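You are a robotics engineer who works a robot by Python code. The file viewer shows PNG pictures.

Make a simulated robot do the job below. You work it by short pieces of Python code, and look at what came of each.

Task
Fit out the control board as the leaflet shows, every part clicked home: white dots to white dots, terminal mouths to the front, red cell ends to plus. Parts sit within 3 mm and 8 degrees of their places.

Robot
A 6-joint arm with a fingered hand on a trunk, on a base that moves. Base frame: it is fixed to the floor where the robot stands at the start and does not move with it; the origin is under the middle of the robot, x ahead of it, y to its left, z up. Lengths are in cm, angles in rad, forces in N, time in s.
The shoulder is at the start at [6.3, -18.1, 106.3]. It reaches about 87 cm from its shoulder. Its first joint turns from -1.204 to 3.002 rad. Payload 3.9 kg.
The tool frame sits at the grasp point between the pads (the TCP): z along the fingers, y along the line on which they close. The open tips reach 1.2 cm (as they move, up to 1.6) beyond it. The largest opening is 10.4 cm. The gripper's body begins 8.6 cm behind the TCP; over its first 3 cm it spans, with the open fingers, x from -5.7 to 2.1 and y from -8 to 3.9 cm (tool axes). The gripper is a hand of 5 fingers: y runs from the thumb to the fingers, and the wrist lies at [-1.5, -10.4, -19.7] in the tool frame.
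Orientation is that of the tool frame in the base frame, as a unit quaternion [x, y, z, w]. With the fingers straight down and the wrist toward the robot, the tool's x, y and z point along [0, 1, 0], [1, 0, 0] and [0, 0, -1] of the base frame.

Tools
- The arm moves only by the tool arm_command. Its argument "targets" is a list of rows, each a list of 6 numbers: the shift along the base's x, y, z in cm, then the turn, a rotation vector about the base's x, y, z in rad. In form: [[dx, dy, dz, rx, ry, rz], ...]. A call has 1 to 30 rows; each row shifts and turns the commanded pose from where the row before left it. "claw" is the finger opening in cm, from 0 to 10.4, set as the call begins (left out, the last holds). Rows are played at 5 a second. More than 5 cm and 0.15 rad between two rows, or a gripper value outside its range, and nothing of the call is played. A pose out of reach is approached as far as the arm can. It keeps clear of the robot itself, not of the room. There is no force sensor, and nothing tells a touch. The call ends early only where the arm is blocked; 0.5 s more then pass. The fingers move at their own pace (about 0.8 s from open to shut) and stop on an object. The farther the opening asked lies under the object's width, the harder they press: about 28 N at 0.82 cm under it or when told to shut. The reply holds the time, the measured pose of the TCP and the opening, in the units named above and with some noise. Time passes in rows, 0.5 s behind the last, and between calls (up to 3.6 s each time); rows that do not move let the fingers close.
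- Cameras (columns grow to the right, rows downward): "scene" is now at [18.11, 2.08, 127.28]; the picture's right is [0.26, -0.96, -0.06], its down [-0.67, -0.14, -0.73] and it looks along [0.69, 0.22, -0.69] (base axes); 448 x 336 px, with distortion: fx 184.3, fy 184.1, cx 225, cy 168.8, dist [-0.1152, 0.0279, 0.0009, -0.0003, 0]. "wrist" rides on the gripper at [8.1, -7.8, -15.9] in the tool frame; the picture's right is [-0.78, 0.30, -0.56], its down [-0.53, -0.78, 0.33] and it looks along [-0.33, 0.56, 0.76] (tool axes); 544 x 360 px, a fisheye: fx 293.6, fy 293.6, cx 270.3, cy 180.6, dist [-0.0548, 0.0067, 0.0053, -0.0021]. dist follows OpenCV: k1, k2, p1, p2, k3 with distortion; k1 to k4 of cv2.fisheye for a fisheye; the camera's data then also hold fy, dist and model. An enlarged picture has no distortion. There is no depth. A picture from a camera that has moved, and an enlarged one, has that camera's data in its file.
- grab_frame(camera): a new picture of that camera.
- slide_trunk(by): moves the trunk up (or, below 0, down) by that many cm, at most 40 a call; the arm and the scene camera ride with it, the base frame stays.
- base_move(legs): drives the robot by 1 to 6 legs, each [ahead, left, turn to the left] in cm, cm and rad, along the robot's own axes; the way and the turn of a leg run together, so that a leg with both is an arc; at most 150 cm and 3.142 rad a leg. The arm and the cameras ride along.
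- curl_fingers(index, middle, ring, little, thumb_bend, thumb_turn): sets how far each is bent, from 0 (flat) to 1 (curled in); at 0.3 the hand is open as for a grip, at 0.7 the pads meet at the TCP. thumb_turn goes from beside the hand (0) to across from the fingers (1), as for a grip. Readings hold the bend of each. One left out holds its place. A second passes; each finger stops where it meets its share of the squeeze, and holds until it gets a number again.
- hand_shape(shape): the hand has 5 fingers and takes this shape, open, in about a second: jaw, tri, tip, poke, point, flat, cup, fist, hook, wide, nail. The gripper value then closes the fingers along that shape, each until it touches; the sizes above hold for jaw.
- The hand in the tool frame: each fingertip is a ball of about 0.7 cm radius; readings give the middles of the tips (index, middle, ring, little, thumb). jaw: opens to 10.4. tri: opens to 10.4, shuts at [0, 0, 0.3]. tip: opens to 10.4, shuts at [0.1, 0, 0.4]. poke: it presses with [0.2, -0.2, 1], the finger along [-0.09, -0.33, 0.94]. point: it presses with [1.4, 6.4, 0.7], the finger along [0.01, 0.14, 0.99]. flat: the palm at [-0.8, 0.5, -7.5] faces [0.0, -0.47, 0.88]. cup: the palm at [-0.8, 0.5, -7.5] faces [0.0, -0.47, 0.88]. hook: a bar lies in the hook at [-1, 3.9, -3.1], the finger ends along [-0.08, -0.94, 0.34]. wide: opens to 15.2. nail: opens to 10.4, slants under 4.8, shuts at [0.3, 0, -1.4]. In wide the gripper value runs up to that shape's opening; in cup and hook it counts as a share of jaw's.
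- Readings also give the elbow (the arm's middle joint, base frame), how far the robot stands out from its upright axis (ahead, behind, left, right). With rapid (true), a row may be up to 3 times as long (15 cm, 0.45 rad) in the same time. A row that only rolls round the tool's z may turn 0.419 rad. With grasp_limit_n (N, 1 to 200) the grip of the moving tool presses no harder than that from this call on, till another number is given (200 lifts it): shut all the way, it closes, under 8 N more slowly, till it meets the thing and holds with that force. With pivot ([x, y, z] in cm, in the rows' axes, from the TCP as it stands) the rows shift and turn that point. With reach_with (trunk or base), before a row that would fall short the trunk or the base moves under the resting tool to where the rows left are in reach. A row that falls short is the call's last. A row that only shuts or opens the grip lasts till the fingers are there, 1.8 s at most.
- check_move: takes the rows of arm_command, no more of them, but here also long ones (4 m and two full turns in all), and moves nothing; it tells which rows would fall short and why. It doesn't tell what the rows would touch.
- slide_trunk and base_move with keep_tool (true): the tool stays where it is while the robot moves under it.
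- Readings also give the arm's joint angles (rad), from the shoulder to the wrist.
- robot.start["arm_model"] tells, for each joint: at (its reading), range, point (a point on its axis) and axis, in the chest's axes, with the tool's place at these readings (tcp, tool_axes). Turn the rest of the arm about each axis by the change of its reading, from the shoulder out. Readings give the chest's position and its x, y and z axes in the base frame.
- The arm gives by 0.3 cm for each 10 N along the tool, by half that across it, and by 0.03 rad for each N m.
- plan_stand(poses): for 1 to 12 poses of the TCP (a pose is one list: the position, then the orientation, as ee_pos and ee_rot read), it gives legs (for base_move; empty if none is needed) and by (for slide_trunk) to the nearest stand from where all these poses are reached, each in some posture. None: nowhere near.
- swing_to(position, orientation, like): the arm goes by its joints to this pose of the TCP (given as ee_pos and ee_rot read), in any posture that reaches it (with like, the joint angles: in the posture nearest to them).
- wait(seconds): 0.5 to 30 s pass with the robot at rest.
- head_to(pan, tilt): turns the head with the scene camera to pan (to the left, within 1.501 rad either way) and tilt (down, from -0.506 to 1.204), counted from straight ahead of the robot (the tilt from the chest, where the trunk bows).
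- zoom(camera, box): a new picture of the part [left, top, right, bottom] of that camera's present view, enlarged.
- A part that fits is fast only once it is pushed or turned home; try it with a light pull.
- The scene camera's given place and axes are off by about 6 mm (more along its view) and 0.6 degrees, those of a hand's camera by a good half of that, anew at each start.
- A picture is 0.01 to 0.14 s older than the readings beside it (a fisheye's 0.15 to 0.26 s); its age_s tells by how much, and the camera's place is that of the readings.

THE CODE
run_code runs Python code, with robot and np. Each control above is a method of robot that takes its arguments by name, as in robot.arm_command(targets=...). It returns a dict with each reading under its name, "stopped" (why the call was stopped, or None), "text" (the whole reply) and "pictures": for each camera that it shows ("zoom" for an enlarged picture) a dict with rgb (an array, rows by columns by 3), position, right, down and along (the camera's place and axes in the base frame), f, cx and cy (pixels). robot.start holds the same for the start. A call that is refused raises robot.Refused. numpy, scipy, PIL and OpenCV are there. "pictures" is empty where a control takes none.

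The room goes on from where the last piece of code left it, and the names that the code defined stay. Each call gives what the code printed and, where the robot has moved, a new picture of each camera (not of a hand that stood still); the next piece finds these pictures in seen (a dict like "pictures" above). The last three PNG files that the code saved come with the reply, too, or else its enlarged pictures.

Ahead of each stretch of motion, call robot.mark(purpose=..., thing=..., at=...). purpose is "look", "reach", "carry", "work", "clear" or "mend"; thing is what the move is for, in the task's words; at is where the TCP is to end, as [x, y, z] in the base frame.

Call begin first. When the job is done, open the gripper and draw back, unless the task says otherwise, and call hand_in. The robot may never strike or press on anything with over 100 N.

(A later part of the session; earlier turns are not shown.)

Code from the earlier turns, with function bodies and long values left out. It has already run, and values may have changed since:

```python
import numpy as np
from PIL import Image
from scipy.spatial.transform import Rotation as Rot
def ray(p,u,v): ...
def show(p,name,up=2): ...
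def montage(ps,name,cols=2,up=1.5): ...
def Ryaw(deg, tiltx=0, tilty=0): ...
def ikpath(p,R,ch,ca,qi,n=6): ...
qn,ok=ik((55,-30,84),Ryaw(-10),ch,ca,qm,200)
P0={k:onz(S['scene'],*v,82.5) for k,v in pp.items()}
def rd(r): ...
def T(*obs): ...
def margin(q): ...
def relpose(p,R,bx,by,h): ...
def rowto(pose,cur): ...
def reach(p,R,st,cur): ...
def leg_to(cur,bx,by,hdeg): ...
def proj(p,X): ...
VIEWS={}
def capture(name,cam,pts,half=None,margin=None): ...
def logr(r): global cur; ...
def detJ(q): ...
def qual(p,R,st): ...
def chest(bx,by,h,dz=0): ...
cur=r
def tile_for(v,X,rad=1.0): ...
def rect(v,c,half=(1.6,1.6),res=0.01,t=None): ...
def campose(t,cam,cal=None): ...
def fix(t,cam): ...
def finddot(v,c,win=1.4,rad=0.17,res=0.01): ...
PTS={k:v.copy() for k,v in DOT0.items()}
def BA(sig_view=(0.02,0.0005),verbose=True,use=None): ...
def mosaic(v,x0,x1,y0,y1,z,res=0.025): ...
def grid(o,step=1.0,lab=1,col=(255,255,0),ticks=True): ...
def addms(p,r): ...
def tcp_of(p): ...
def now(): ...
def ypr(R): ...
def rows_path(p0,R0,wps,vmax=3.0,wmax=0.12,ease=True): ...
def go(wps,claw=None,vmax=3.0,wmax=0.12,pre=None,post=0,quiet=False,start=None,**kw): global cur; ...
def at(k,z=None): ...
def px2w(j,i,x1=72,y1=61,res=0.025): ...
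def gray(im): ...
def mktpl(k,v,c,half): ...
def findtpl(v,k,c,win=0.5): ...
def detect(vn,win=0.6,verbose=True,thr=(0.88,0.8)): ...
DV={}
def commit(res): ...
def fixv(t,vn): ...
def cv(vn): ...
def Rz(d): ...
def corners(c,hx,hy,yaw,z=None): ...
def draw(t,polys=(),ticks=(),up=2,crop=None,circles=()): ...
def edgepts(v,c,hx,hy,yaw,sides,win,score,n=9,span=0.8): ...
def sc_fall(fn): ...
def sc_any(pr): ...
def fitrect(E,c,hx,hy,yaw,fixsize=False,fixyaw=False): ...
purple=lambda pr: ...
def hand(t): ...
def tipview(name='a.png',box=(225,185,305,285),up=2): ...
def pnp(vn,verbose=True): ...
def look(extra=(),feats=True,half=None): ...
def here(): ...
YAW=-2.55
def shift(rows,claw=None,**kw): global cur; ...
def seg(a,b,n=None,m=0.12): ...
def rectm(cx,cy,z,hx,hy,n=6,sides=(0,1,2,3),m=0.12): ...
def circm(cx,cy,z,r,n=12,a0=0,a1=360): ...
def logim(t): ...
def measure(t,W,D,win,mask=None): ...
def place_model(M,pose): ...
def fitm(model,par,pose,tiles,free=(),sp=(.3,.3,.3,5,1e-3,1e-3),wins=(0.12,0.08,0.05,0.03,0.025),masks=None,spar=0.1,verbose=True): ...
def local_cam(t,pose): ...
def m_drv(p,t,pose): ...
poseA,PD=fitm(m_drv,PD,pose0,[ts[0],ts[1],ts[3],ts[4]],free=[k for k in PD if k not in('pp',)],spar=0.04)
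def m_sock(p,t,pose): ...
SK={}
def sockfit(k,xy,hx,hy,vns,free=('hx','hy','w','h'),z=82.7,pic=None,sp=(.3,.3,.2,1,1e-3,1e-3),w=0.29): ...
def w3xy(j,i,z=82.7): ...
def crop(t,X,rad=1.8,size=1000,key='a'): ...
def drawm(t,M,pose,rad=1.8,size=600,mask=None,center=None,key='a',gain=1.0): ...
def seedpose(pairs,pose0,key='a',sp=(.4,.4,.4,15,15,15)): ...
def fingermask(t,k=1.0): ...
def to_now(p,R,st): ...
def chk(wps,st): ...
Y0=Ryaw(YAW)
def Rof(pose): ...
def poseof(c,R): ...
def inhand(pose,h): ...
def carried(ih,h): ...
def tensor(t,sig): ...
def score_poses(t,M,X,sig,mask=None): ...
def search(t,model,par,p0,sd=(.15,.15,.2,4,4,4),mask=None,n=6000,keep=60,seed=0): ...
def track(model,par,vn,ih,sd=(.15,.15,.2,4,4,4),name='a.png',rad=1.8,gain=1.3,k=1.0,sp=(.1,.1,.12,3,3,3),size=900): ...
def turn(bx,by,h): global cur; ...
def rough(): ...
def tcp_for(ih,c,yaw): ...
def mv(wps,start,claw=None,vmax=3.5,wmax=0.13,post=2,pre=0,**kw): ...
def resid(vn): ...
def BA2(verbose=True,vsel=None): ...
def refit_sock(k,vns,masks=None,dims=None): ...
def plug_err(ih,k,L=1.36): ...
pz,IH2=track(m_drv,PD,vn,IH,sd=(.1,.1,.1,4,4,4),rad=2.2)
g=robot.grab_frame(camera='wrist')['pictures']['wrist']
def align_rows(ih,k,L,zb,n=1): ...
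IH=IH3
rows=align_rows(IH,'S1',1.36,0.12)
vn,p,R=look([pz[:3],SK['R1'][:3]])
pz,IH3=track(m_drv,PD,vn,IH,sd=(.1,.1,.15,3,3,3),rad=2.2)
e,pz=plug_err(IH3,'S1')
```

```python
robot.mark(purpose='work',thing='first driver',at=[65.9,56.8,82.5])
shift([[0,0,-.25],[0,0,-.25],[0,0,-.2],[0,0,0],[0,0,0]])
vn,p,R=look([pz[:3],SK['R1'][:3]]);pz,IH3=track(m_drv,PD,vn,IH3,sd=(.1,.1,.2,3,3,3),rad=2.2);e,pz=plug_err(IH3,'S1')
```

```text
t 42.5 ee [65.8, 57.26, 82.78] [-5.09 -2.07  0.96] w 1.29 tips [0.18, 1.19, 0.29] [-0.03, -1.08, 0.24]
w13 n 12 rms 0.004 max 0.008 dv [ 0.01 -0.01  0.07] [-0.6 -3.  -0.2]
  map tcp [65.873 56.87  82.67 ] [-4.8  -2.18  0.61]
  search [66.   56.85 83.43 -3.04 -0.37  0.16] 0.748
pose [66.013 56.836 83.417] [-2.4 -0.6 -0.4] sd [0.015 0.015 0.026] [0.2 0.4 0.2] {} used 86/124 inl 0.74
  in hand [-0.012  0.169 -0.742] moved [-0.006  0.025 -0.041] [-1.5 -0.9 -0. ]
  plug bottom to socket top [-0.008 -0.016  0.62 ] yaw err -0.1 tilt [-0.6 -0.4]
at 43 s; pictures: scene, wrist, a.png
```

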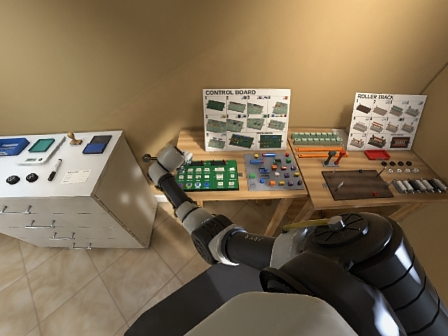

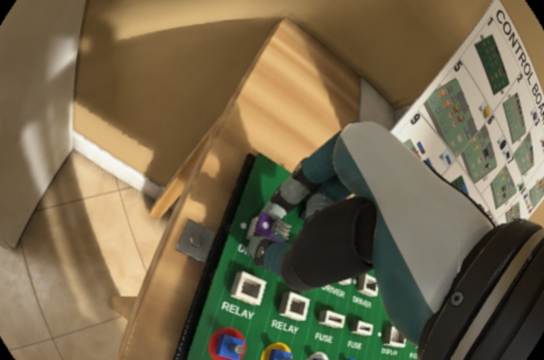

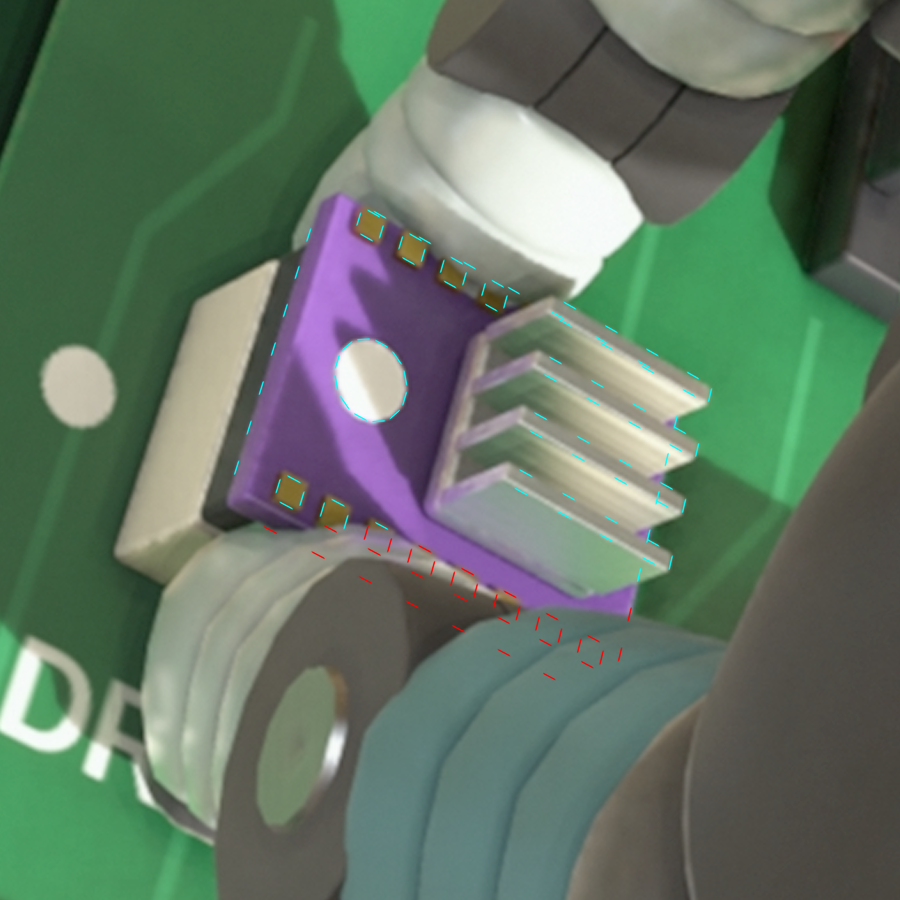

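```python
robot.mark(purpose='clear',thing='first driver',at=[65.9,56.8,84.0])
shift([[0,0,.2],[0,0,.2],[0,0,0],[0,0,.25],[0,0,.25],[0,0,0],[0,0,0]],claw=0,grasp_limit_n=2)
vn,p,R=look([pz[:3],SK['R1'][:3]])
def seated(model,par,k,dz,vn,name='a.png',rad=2.2,yaw=None,mask=True):
    p0=np.r_[SK[k][:2],SK[k][2]+dz,YAW if yaw is None else yaw,0,0];t=tile_for(cv(vn),p0[:3],rad);mk=fingermask(t) if mask else None
    p1,sc=search(t,model,par,p0,(.03,.03,.2,1,1.5,1.5),mk,n=2500)
    pz,_=fitm(model,par,np.r_[p0[:2],p1[2:]],[t],sp=(.005,.005,.2,1,1,1),wins=(.06,0.04,0.03,0.025),masks=[mk]);print('  %s top above socket %.3f  (score %.2f)'%(k,pz[2]-SK[k][2],sc))
    if name:Image.fromarray(drawm(t,model(par,t,pz),pz,rad,mask=mk,size=900,gain=1.3)).save(name)
    return pz
pz=seated(m_drv,PD,'S1',0.7,vn);seated(m_drv,PD,'S1',0.7,'w13',name=None);
```

```text
t 44.4 ee [65.83, 57.18, 83.18] [-5.09 -1.9   0.81] w 1.36 tips [0.0, 1.41, 0.37] [0.09, -1.4, 0.29]
w14 n 14 rms 0.004 max 0.015 dv [0.1  0.09 0.07] [-0.1 -1.3  0.3]
  map tcp [65.876 56.838 83.118] [-4.82 -1.98  0.5 ]
pose [66.021 56.813 83.382] [-2.9 -1.3 -0.1] sd [0.004 0.004 0.007] [0.2 0.2 0.2] {} used 100/124 inl 0.77
  S1 top above socket 0.705  (score 0.75)
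pose [66.025 56.815 83.387] [-2.8 -1.3  0. ] sd [0.004 0.004 0.006] [0.2 0.2 0.2] {} used 99/124 inl 0.75
  S1 top above socket 0.711  (score 0.74)
at 44 s; pictures: scene, wrist, a.png
```

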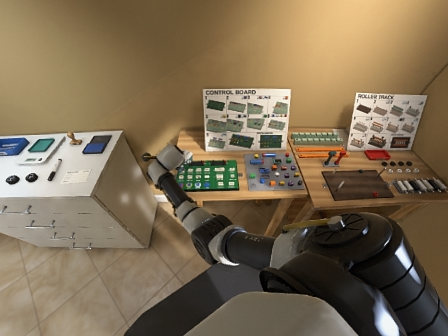

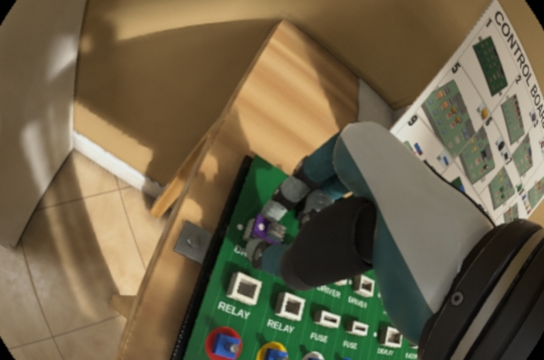

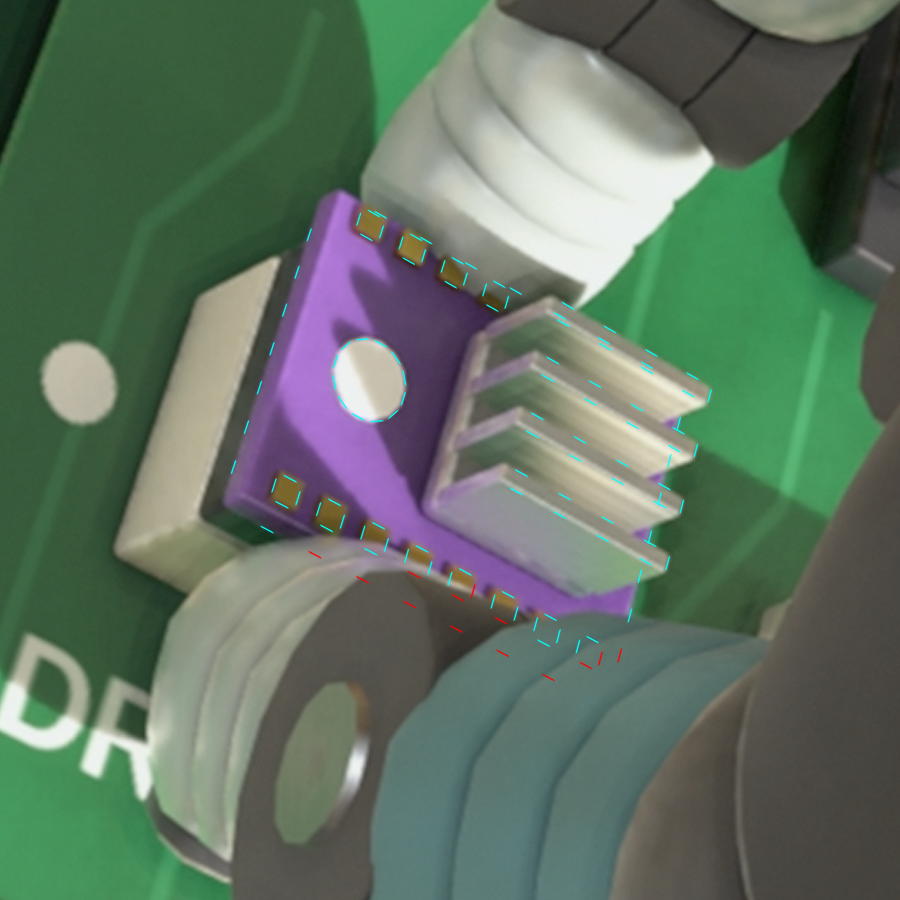

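```python
YAW=-2.56
POSE={}
def fitpart(name,model,par,p0,vns,free=(),sp=(.3,.3,.05,3,1e-3,1e-3),rad=1.8,pic=None,spar=.05,glob=True,wins=(.06,0.04,0.03,0.025)):
    tl=[tile_for(cv(v),p0[:3],rad) for v in vns];tl=[t for t in tl if t is not None]
    if glob:p0,sc=search(tl[0],model,par,np.array(p0,float),(.12,.12,.01,1,.01,.01),n=2000)
    print(name,end=' ');pz,par=fitm(model,par,p0,tl,free,sp,wins=wins,spar=spar);POSE[name]=pz
    ims=[drawm(t,model(par,t,pz),pz,rad,gain=1.3) for t in tl]
    if pic:montage(ims,pic,min(len(ims),2 if len(ims)==4 else 3),1 if len(ims)in(1,2,4) else .75)
    return pz,par
for k,yw,vs in(('drvB',180,('w1',)),('drvC',0,('w1','w2')),('drvD',0,('w1',))):
    fitpart(k,m_drv,PD,np.r_[PTS[k]-Rz(YAW+yw)@[0,.638,.036],YAW+yw,0,0],vs)
cB=POSE['drvB'][:3];RB=Ryaw(YAW-90)
p,R=here()
wps=[(p+[0,0,1.2],R,1.2),(p+[-.5,-1.5,3.8],R),((60,33,87.5),Ryaw(-40)),(cB+[0,2,4.5],RB),(cB+[0,.05,3.2],RB),(cB+[0,.05,1.9],RB)]
rows=[[0]*6]+rows_path(p,R,wps,4.5,.14)+[[0]*6]*2;print(len(rows));ck=robot.check_move(targets=rows)['text'];print(ck)
if 'every row' in ck:
    shift(rows[:3],claw=2.4,grasp_limit_n=15) if False else None
    robot.mark(purpose='reach',thing='reversed driver',at=(cB-[0,0,.3]).tolist())
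    shift(rows,claw=2.4,grasp_limit_n=15);print(cur['joint angles'])
    vn,p,R=look([cB,PTS['buzzer'],P0['fuse1']+[.5,0,0]])
    capture('s5','scene',[cB+[0,0,1]]);show(VIEWS['s5']['tiles'][0],'b.png',2.5);tipview('a.png',(215,170,315,290))
```

```text
drvB pose [55.291  9.021 82.282] [177.7   0.    0. ] sd [0.01  0.009 0.041] [0.1 0.  0. ] {} used 124/124 inl 0.92
drvC pose [59.793  9.448 82.326] [-2.6 -0.  -0. ] sd [0.004 0.004 0.01 ] [0.1 0.  0. ] {} used 235/248 inl 0.94
drvD pose [64.093  4.873 82.322] [-2.7 -0.   0. ] sd [0.021 0.014 0.041] [0.2 0.  0. ] {} used 123/124 inl 0.92
20
would fall short: row 15, 16 (row 15: joint 5 at its end (1 is at the shoulder); short by 3.3 cm and 0.14 rad; another posture of the arm reaches the last pose; with reach_with the robot looks for a place from which the rows are in reach)
fingertips at the last pose, as now bent (base frame): [[55.1, 8.0, 84.0], [54.3, 9.8, 89.6], [52.6, 10.1, 90.4], [51.5, 10.4, 90.9], [55.3, 10.8, 84.1]]
at 44 s; pictures: scene, wrist
```

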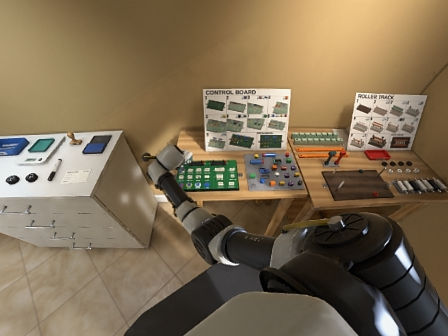

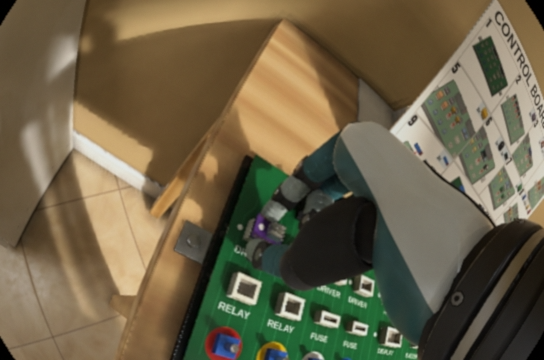

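```python
st=(2.08,43.06,23.7)
print(chk([((63,45,87),Y0),((60,30,87),Ryaw(-30)),(cB+[0,3,4.2],RB),(cB+[0,.4,3],RB),(cB+[0,.4,-.2],RB),(cB+[0,.4,3.5],RB),((60,25,87),Y0),((65.4,45.8,85),Ryaw(87.5)),((65.4,45.8,82.3),Ryaw(87.5))],st))
for n,w in dict(S2=[((62,40,87),Y0),((65.8,53.4,85.5),Y0),((65.8,53.4,82),Y0)],C=[((58,20,87),Y0),((59.7,9.8,85.5),Y0),((59.7,9.8,82),Y0)],D=[((62,20,87),Y0),((64.0,5.3,85.5),Y0),((64.0,5.3,82),Y0)]).items(): print(n,chk(w,st))
```

```text
row 5 (row 5: joint 5 at its end (1 is at the shoulder); short by 1.1 cm and 0.07 rad; another posture of the ar
S2 ok
C ok
D ok
at 44 s; pictures: scene, wrist
```

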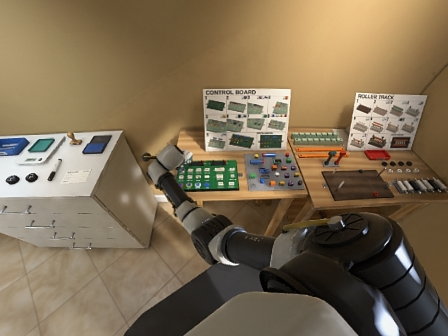

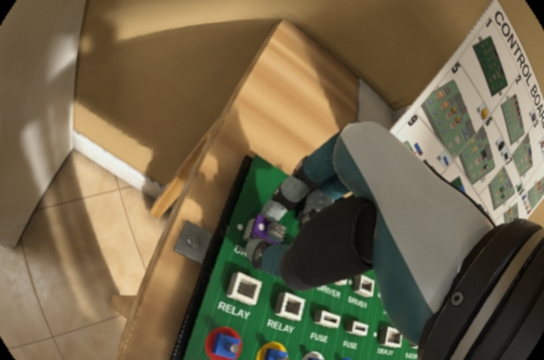

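```python
for st in((2.08,43.06,23.7),(1,42.5,24),(0.5,42,25)):
    ch,ca=chest(*st)
    print(st,[ (dz,ikpath(cB+[0,.4,dz],RB,ch,ca,qn,12)[0][5].round(2)) for dz in(0,1.5,2.5,3.5)])
    print(chk([((63,45,87),Y0),((60,30,87),Ryaw(-30)),(cB+[0,3,3.7],Ryaw(-78)),(cB+[0,.4,2.5],RB),(cB+[0,.4,-.2],RB),(cB+[0,.4,2.2],RB),(cB+[1,3,3.7],Ryaw(-78)),((60,25,87),Y0),((65.4,45.8,85),Ryaw(87.5)),((65.4,45.8,82.3),Ryaw(87.5))],st))
    for n,w in dict(S2=[((62,40,87),Y0),((65.8,53.4,85.5),Y0),((65.8,53.4,82),Y0)],C=[((58,20,87),Y0),((59.7,9.8,85.5),Y0),((59.7,9.8,82),Y0)],D=[((62,20,87),Y0),((64.0,5.3,85.5),Y0),((64.0,5.3,82),Y0)]).items(): print(n,chk(w,st))
```

```text
(2.08, 43.06, 23.7) [(0, np.float64(-1.89)), (1.5, np.float64(-1.93)), (2.5, np.float64(-1.96)), (3.5, np.float64(-1.99))]
ok
S2 ok
C ok
D ok
(1, 42.5, 24) [(0, np.float64(-1.88)), (1.5, np.float64(-1.92)), (2.5, np.float64(-1.95)), (3.5, np.float64(-1.97))]
ok
S2 ok
C ok
D ok
(0.5, 42, 25) [(0, np.float64(-1.88)), (1.5, np.float64(-1.92)), (2.5, np.float64(-1.95)), (3.5, np.float64(-1.98))]
ok
S2 ok
C ok
D ok
at 44 s; pictures: scene, wrist
```

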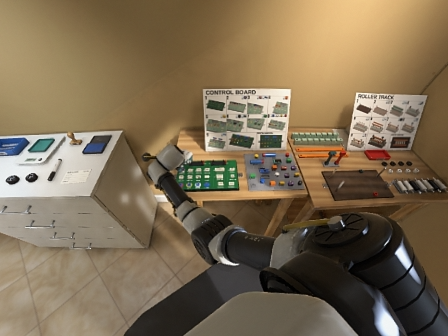

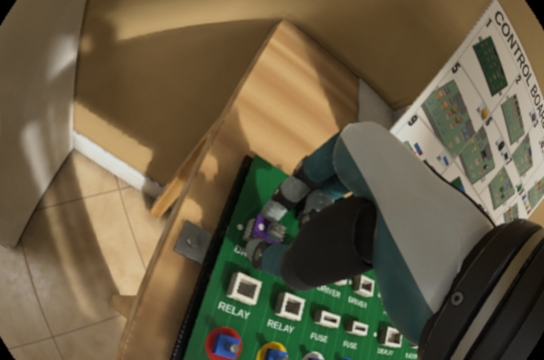

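```python
robot.mark(purpose='clear',thing='first driver',at=[65.5,55,87])
shift([[0,0,0],[0,0,1.0],[0,0,1.5],[-.4,-1.5,1.3]],claw=2.4,grasp_limit_n=15)
robot.mark(purpose='reach',thing='reversed driver',at=(cB-[0,0,.3]).tolist())
turn(1.7,42.7,23.8)
vn,p,R=look([SK['S1'][:3]+[0,0,.5]])
seated(m_drv,PD,'S1',0.7,vn,mask=False)
capture('s5','scene',[SK['S1'][:3]],half=20);show(VIEWS['s5']['tiles'][0],'b.png',2)
```

```text
t 46.3 ee [65.19, 55.79, 87.17] [-4.93 -1.82  0.89] w 2.48 tips [0.16, 1.93, 0.44] [-0.01, -2.08, 0.23]
base None [2.05, 42.46, 0.419] 24.0 ee [65.98, 48.22, 87.1] t 47.7 []
w15 n 16 rms 0.005 max 0.015 dv [-0.04 -0.07  0.1 ] [-0.8 -2.4 -1. ]
  map tcp [66.087 47.974 86.995] [-11.31  -1.93   0.4 ]
pose [66.013 56.822 83.404] [-2.9 -0.1 -0.3] sd [0.005 0.001 0.014] [0.1 0.3 0.2] {} used 123/124 inl 0.82
  S1 top above socket 0.728  (score 1.13)
at 48 s; pictures: scene, wrist, a.png, b.png
```

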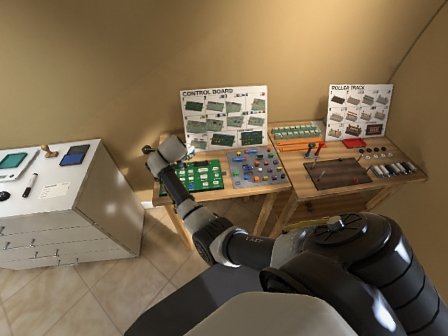

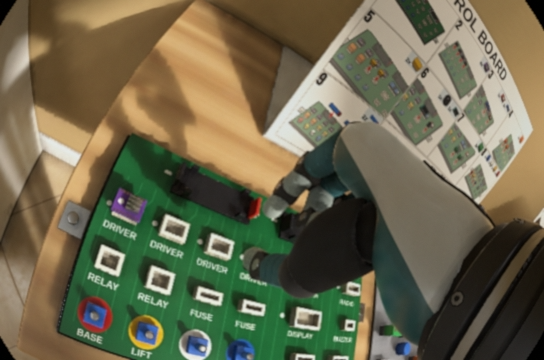

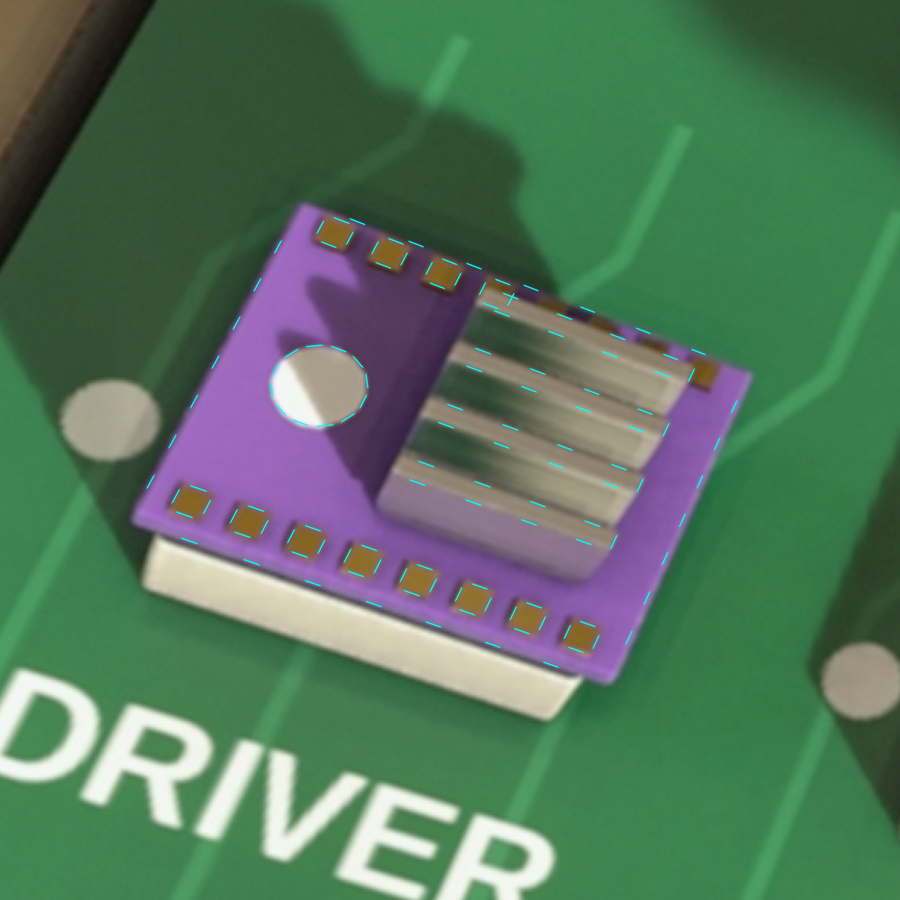

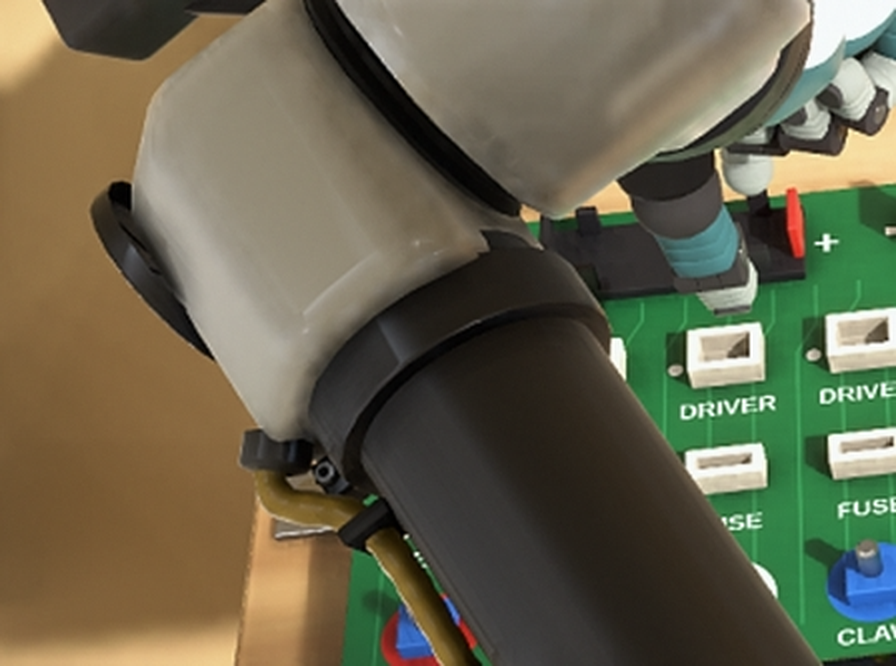

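```python
KS={k:np.r_[xy,83.9] for k,xy in dict(K1=(58.0,57.15),K2=(57.85,53.35),K3=(57.7,49.6),K4=(57.5,45.8)).items()}
HP=[np.array([70.1,y,82.8]) for y in(54,52.5,50.6,48.5,47)]+[np.array([69.6,y,82.8]) for y in(43.5,40,37)]
capture('w15','wrist',list(KS.values())+HP+[SK[k][:3] for k in SK],margin=2.2)
capture('s5','scene',[SK[k][:3] for k in('S3','F1','proc','T2','radio')]+list(P0.values()))
DV['s5']=np.zeros(6);detect('s5',0.5,False);pnp('s5')
p,R=here();ts_=cv('s5')['tiles'][0]
tw=fixv(robot.zoom(camera='wrist',box=[225,185,305,285])['pictures']['zoom'],'w15')
cir=[(p+R@cur['fingertips'][i],0.7) for i in(0,4)]+[(p,.05)]
ts_=fixv(robot.zoom(camera='scene',box=[170,145,200,175])['pictures']['zoom'],'s5')
Image.fromarray(draw(ts_,up=2,circles=cir)).save('a.png');Image.fromarray(draw(tw,up=2,circles=cir)).save('b.png')
Image.fromarray(grid(mosaic(cv('w15'),54,73,42,60,81.915,0.016))).save('c.png')
```

```text
s5 n 25 rms 0.011 max 0.026 dv [ 0.08 -0.02 -0.04] [-0.2 -0.8  0.5]
at 48 s; pictures: a.png, b.png, c.png
```

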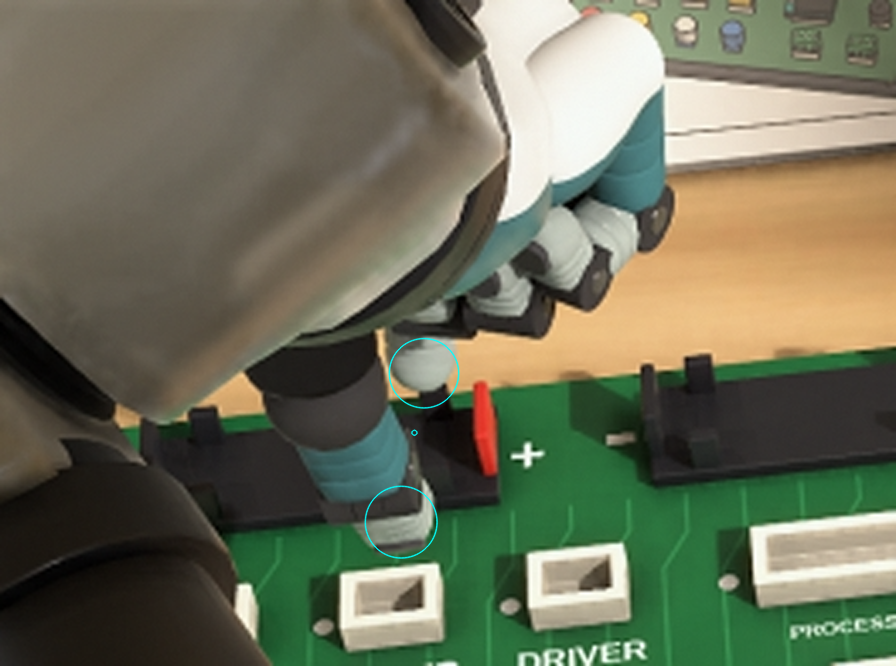

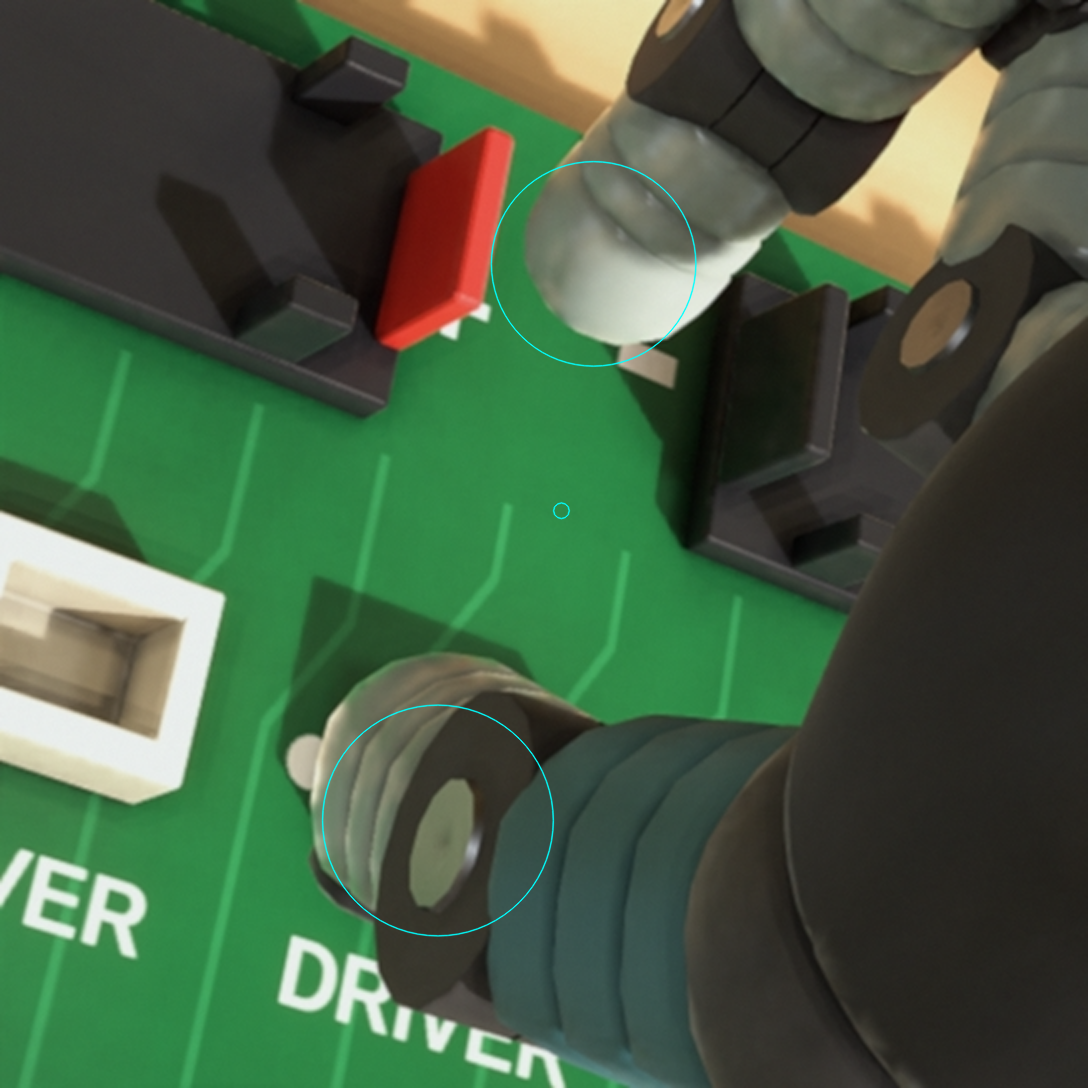

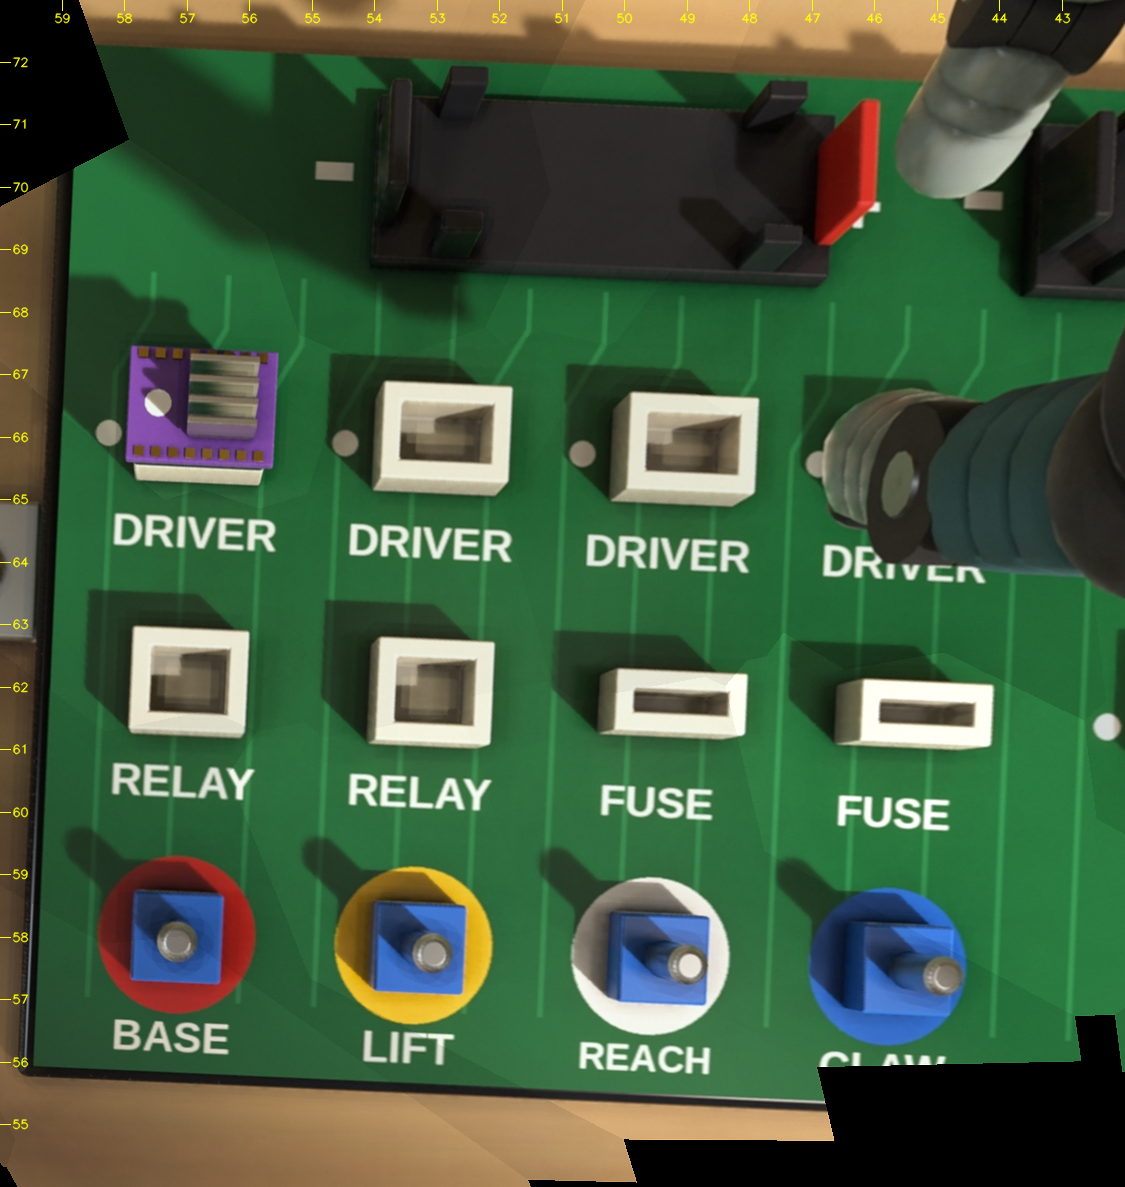

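```python
def travel(wps,start=None,claw=None,vmax=4.5,wmax=.14,post=2,pre=(),**kw):
    rows=list(pre)+rows_path(*(start or here()),wps,vmax,wmax)+[[0]*6]*post
    ck=robot.check_move(targets=[list(map(float,np.r_[r_,np.zeros(6-len(r_))])) for r_ in rows[:30]])['text']
    if 'every row' not in ck or len(rows)>30: raise RuntimeError('%d rows: %s'%(len(rows),ck))
    shift(rows,claw,**kw);print('  q',np.round(cur['joint angles'],2))
robot.mark(purpose='reach',thing='reversed driver',at=(cB-[0,0,.3]).tolist())
travel([((60,28,87),Ryaw(-45)),(cB+[0,3,3.7],Ryaw(-80)),(cB+[0,.1,2.6],RB,2.5),(cB+[0,.1,1.6],RB)])
vn,p,R=look([cB,PTS['buzzer'],P0['fuse1']+[.5,0,0]])
tipview('a.png',(205,170,315,290))
capture('s6','scene',[cB+[0,0,1]],half=20);show(VIEWS['s6']['tiles'][0],'b.png',2.5)
```

```text
t 50.7 ee [55.06, 9.21, 83.87] [-92.75  -0.58   0.22] w 2.48 tips [0.16, 1.93, 0.44] [-0.01, -2.08, 0.23]
  q [ 0.17  0.53  0.    1.56 -0.09 -1.94  1.87]
w16 n 6 rms 0.005 max 0.012 dv [-0.11  0.07 -0.31] [-1.   0.  -0.2]
  map tcp [55.103  9.123 83.933] [-9.265e+01 -3.000e-02 -4.000e-02]
at 51 s; pictures: scene, wrist, a.png, b.png
```

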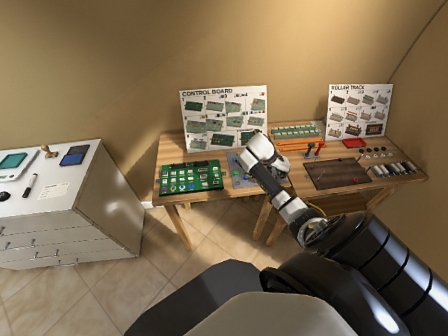

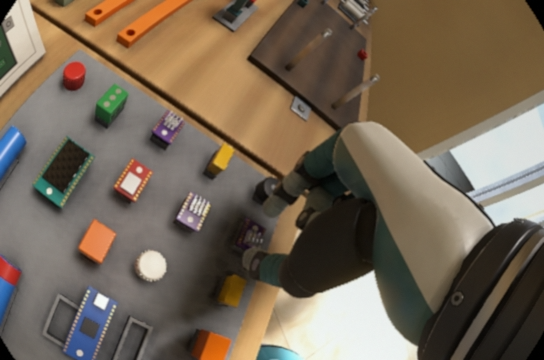

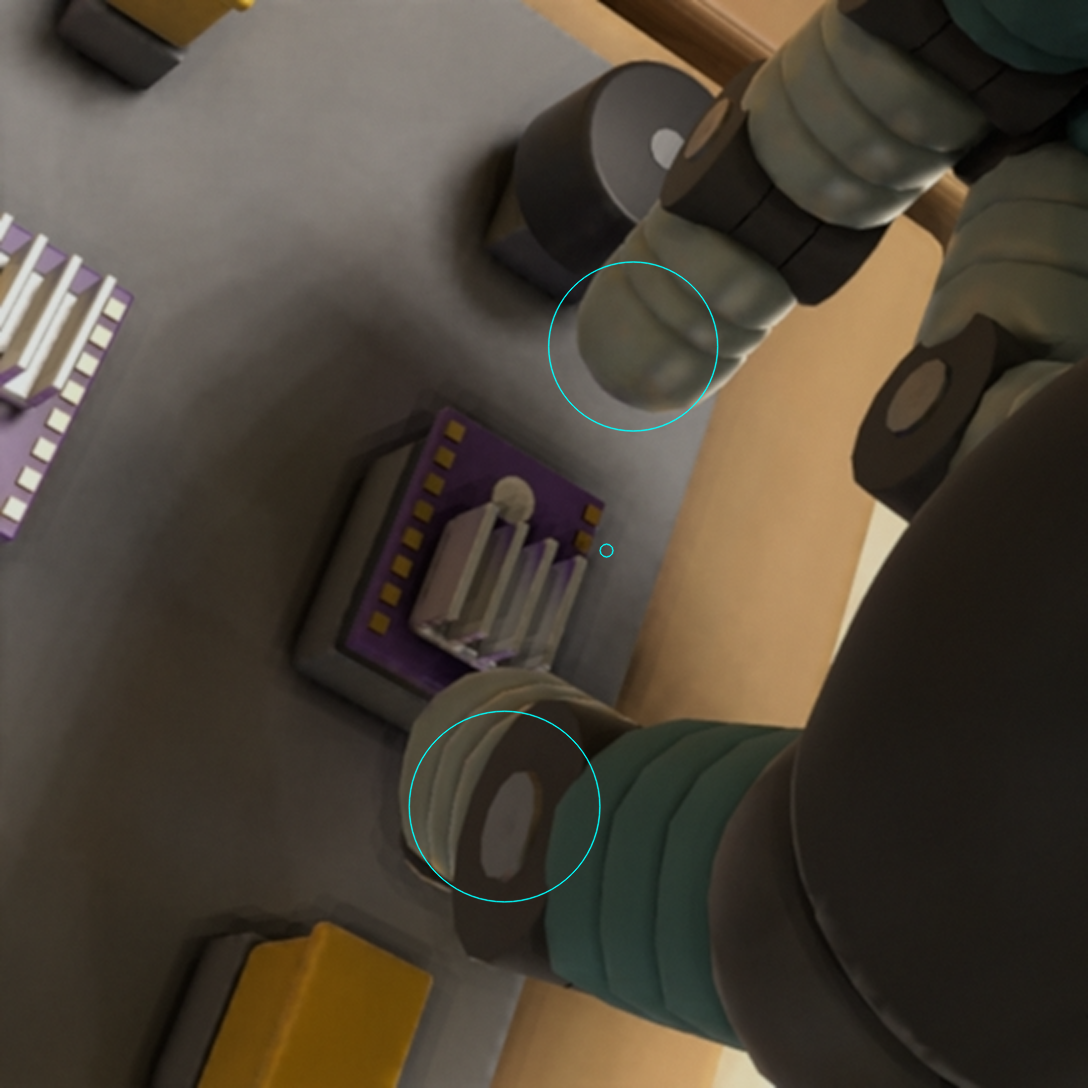

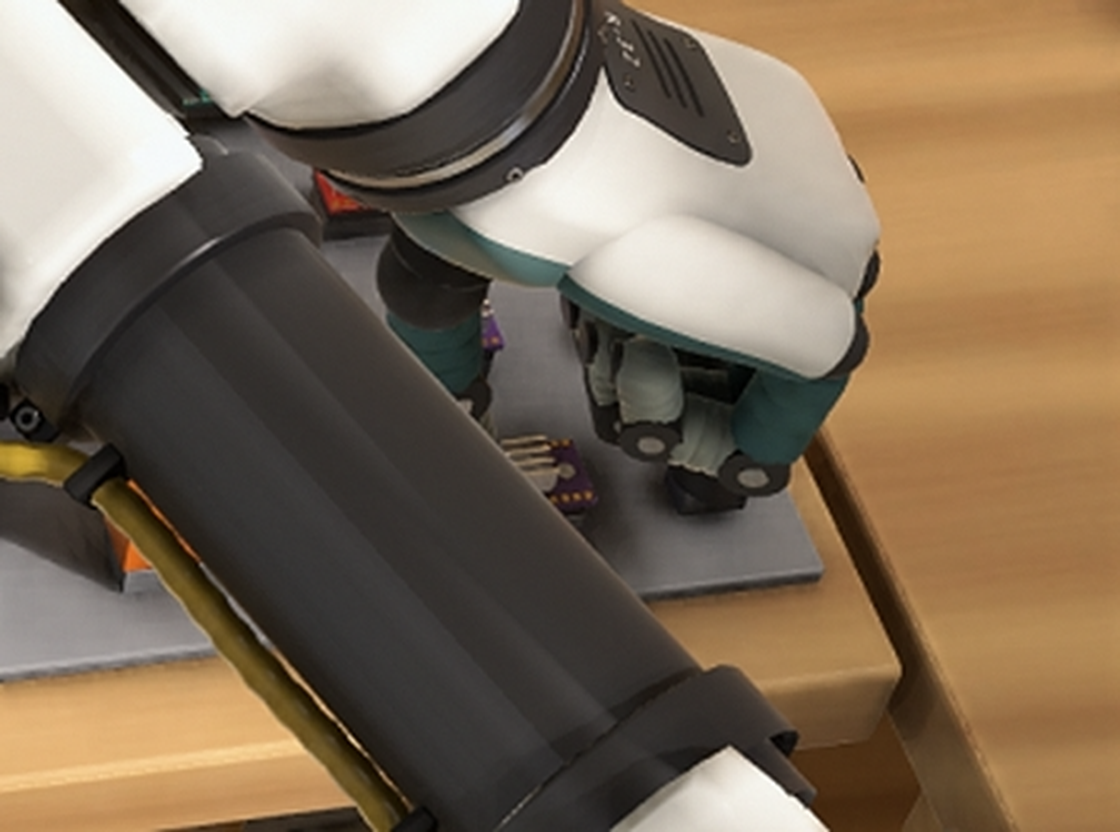

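```python
capture('w16','wrist',[v+[.6,0,0] for k,v in P0.items() if k!='drvA'],margin=2.2)
t=robot.zoom(camera='wrist',box=[205,170,315,290])['pictures']['zoom'];p,R=hand(t)
def intool(u,v,x):
    o,d=ray(t,(u+.5)/2-.5,(v+.5)/2-.5);o=R.T@(o-p);d=R.T@d;return (o+d*(x-o[0])/d[0]).round(2)
print('index disc',intool(708,128,.8),'index tip',intool(652,338,.1),'thumb disc',intool(508,825,.95),'mid disc',intool(917,396,-.1))
fitpart('drvB',m_drv,PD,POSE['drvB'],('w1','w16'),glob=False,pic='a.png')
def m_cyl(p,t,pose):
    c=local_cam(t,pose);a=np.degrees(np.arctan2(c[1],c[0]));o=circm(0,0,0,p['r'],16,a+100,a+260)+circm(0,0,-p['h'],p['rb'],10,a-70,a+70)
    for s in(-1,1):
        b=np.radians(a+s*88);o+=seg((p['rb']*np.cos(b),p['rb']*np.sin(b),-.1),(p['rb']*np.cos(b),p['rb']*np.sin(b),-p['h']),4)
    if 'rd' in p:o+=circm(0,0,p['dz'],p['rd'],12)
    if 'ri' in p:o+=circm(0,0,0,p['ri'],10,a-70,a+70)
    return o
pz,PBZ=fitpart('buzzer',m_cyl,dict(r=.83,rb=.85,h=1.2,rd=.2,dz=.02),np.r_[PTS['buzzer'],YAW,0,0],('w1','w16'),free=('r','rb','h'),glob=False,pic='b.png',spar=.1,wins=(.12,.08,.05,.03))
```

```text
index disc [ 0.8   3.28 -0.83] index tip [0.1  1.99 0.27] thumb disc [ 0.95 -2.9  -1.82] mid disc [-0.1   0.5  -3.45]
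drvB pose [55.278  9.031 82.333] [177.3   0.    0. ] sd [0.001 0.002 0.003] [0.1 0.  0. ] {} used 238/248 inl 0.83
buzzer pose [55.088  4.904 82.876] [-2.6  0.  -0. ] sd [0.002 0.004 0.007] [3. 0. 0.] {'r': 0.857, 'rb': 0.887, 'h': 1.208} used 78/92 inl 0.83
at 51 s; pictures: a.png, b.png
```

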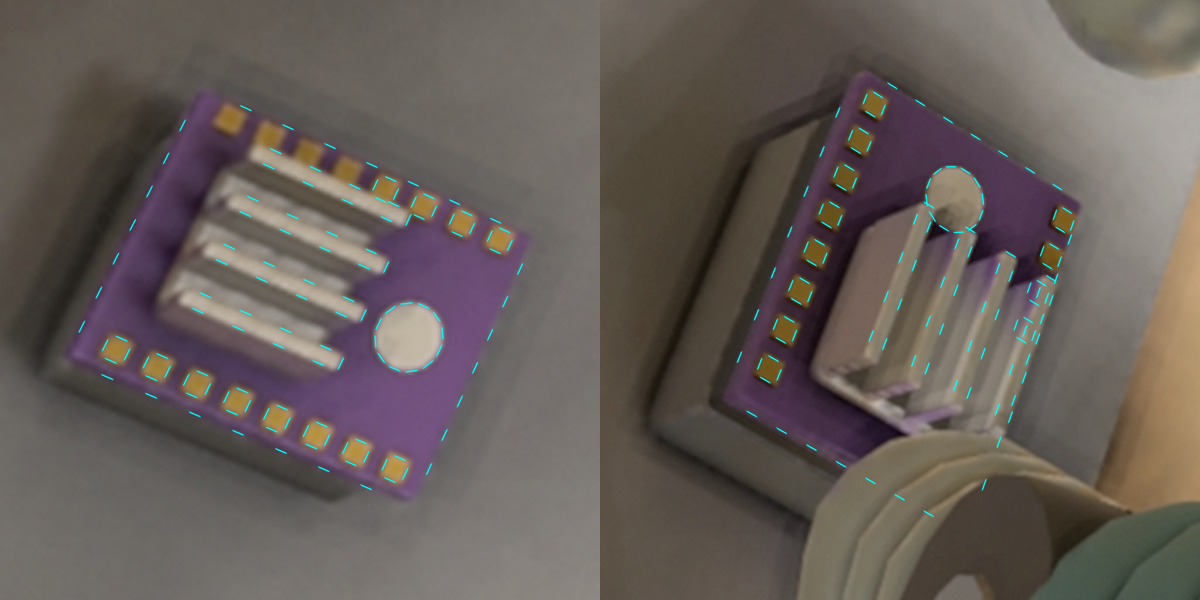

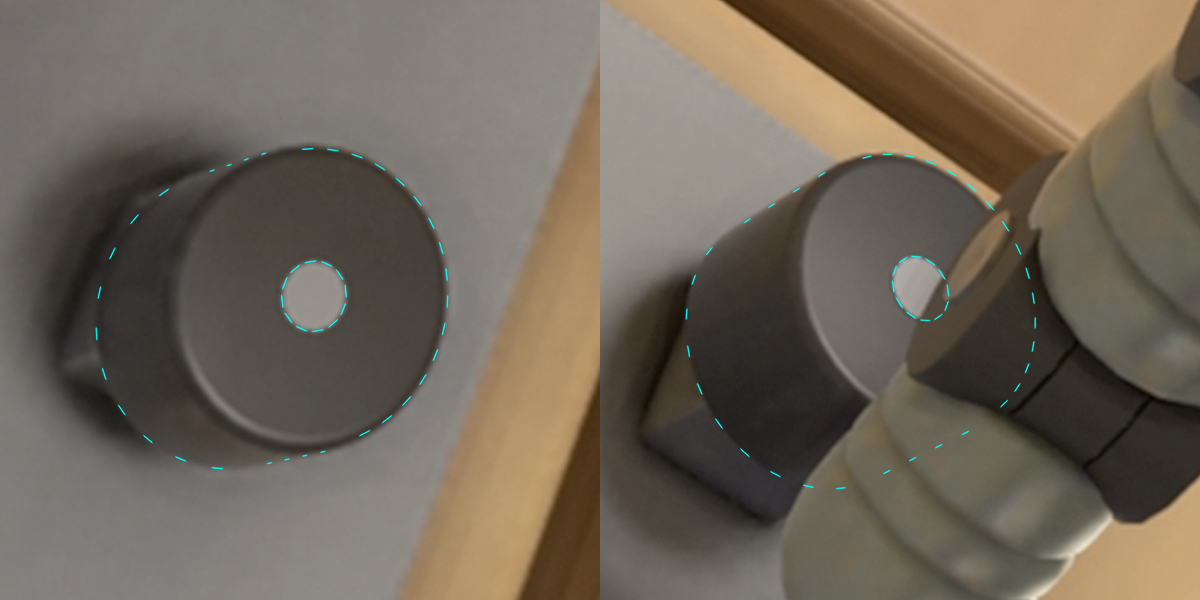

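```python
def descend(target,R=None,steps=(.55,.3,.15),claw=None,post=2,**kw):
    p,R0=here();d=np.array(target)-p;rv=Rot.from_matrix(R@R0.T).as_rotvec() if R is not None else np.zeros(3)
    rows=[np.r_[d[:2]*(k==0),d[2]*s,rv*(k==0)] for k,s in enumerate(steps)]
    return shift(rows+[[0]*6]*post,claw,**kw)
cB=POSE['drvB'][:3]
descend([55.22,9.08,82.06],RB,(.3,.35,.2,.15),claw=2.1)
vn,p,R=look([cB,PTS['buzzer'],P0['fuse1']+[.5,0,0]])
tipview('a.png',(205,170,315,290));
```

```text
t 52.2 ee [55.28, 9.29, 82.15] [-92.63  -0.46   0.22] w 2.18 tips [-0.09, 1.93, 0.35] [-0.04, -1.77, 0.29]
w17 n 5 rms 0.003 max 0.008 dv [-0.22 -0.01 -0.12] [ 0.1 -0.3  2.1]
  map tcp [55.258  9.16  82.096] [-9.248e+01 -6.000e-02 -1.600e-01]
at 52 s; pictures: scene, wrist, a.png
```

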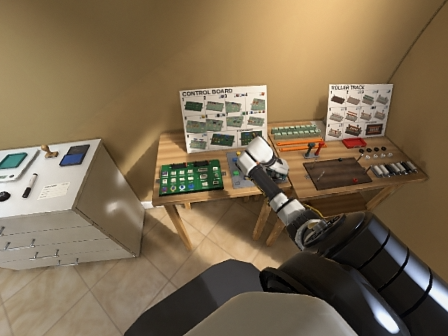

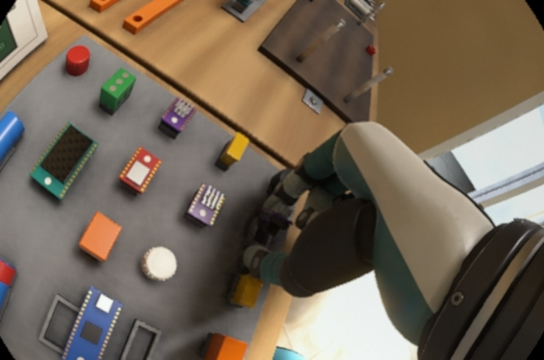

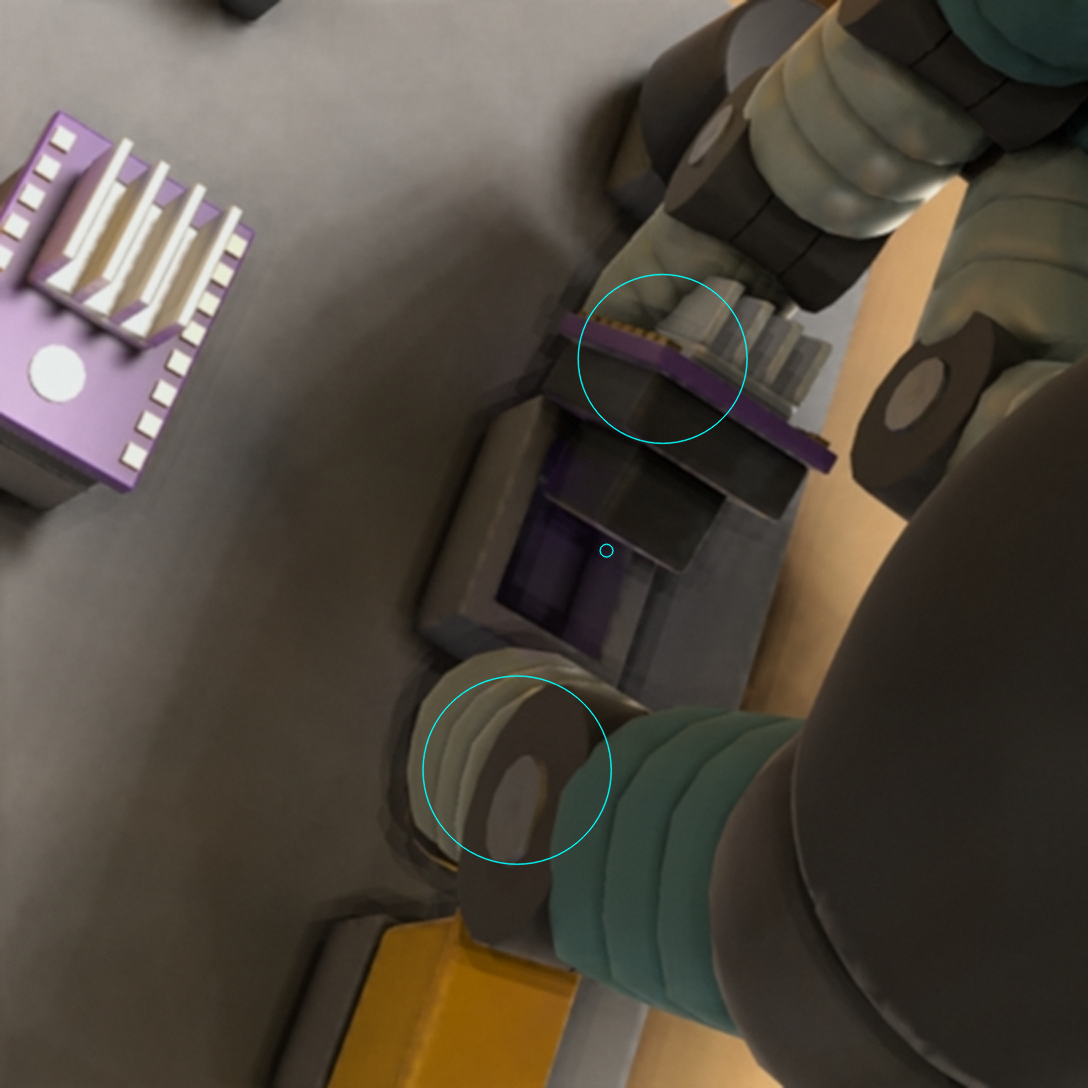

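```python
t=fixv(robot.zoom(camera='wrist',box=[240,185,305,255])['pictures']['zoom'],vn)
Image.fromarray(drawm(t,None,np.r_[cB+[0,-.9,.4],0,0,0],1.9,1100,gain=1.8)).save('a.png')
show(robot.zoom(camera='scene',box=[250,160,285,190])['pictures']['zoom'],'b.png',2.5)
```

```text
at 52 s; pictures: a.png, b.png
```

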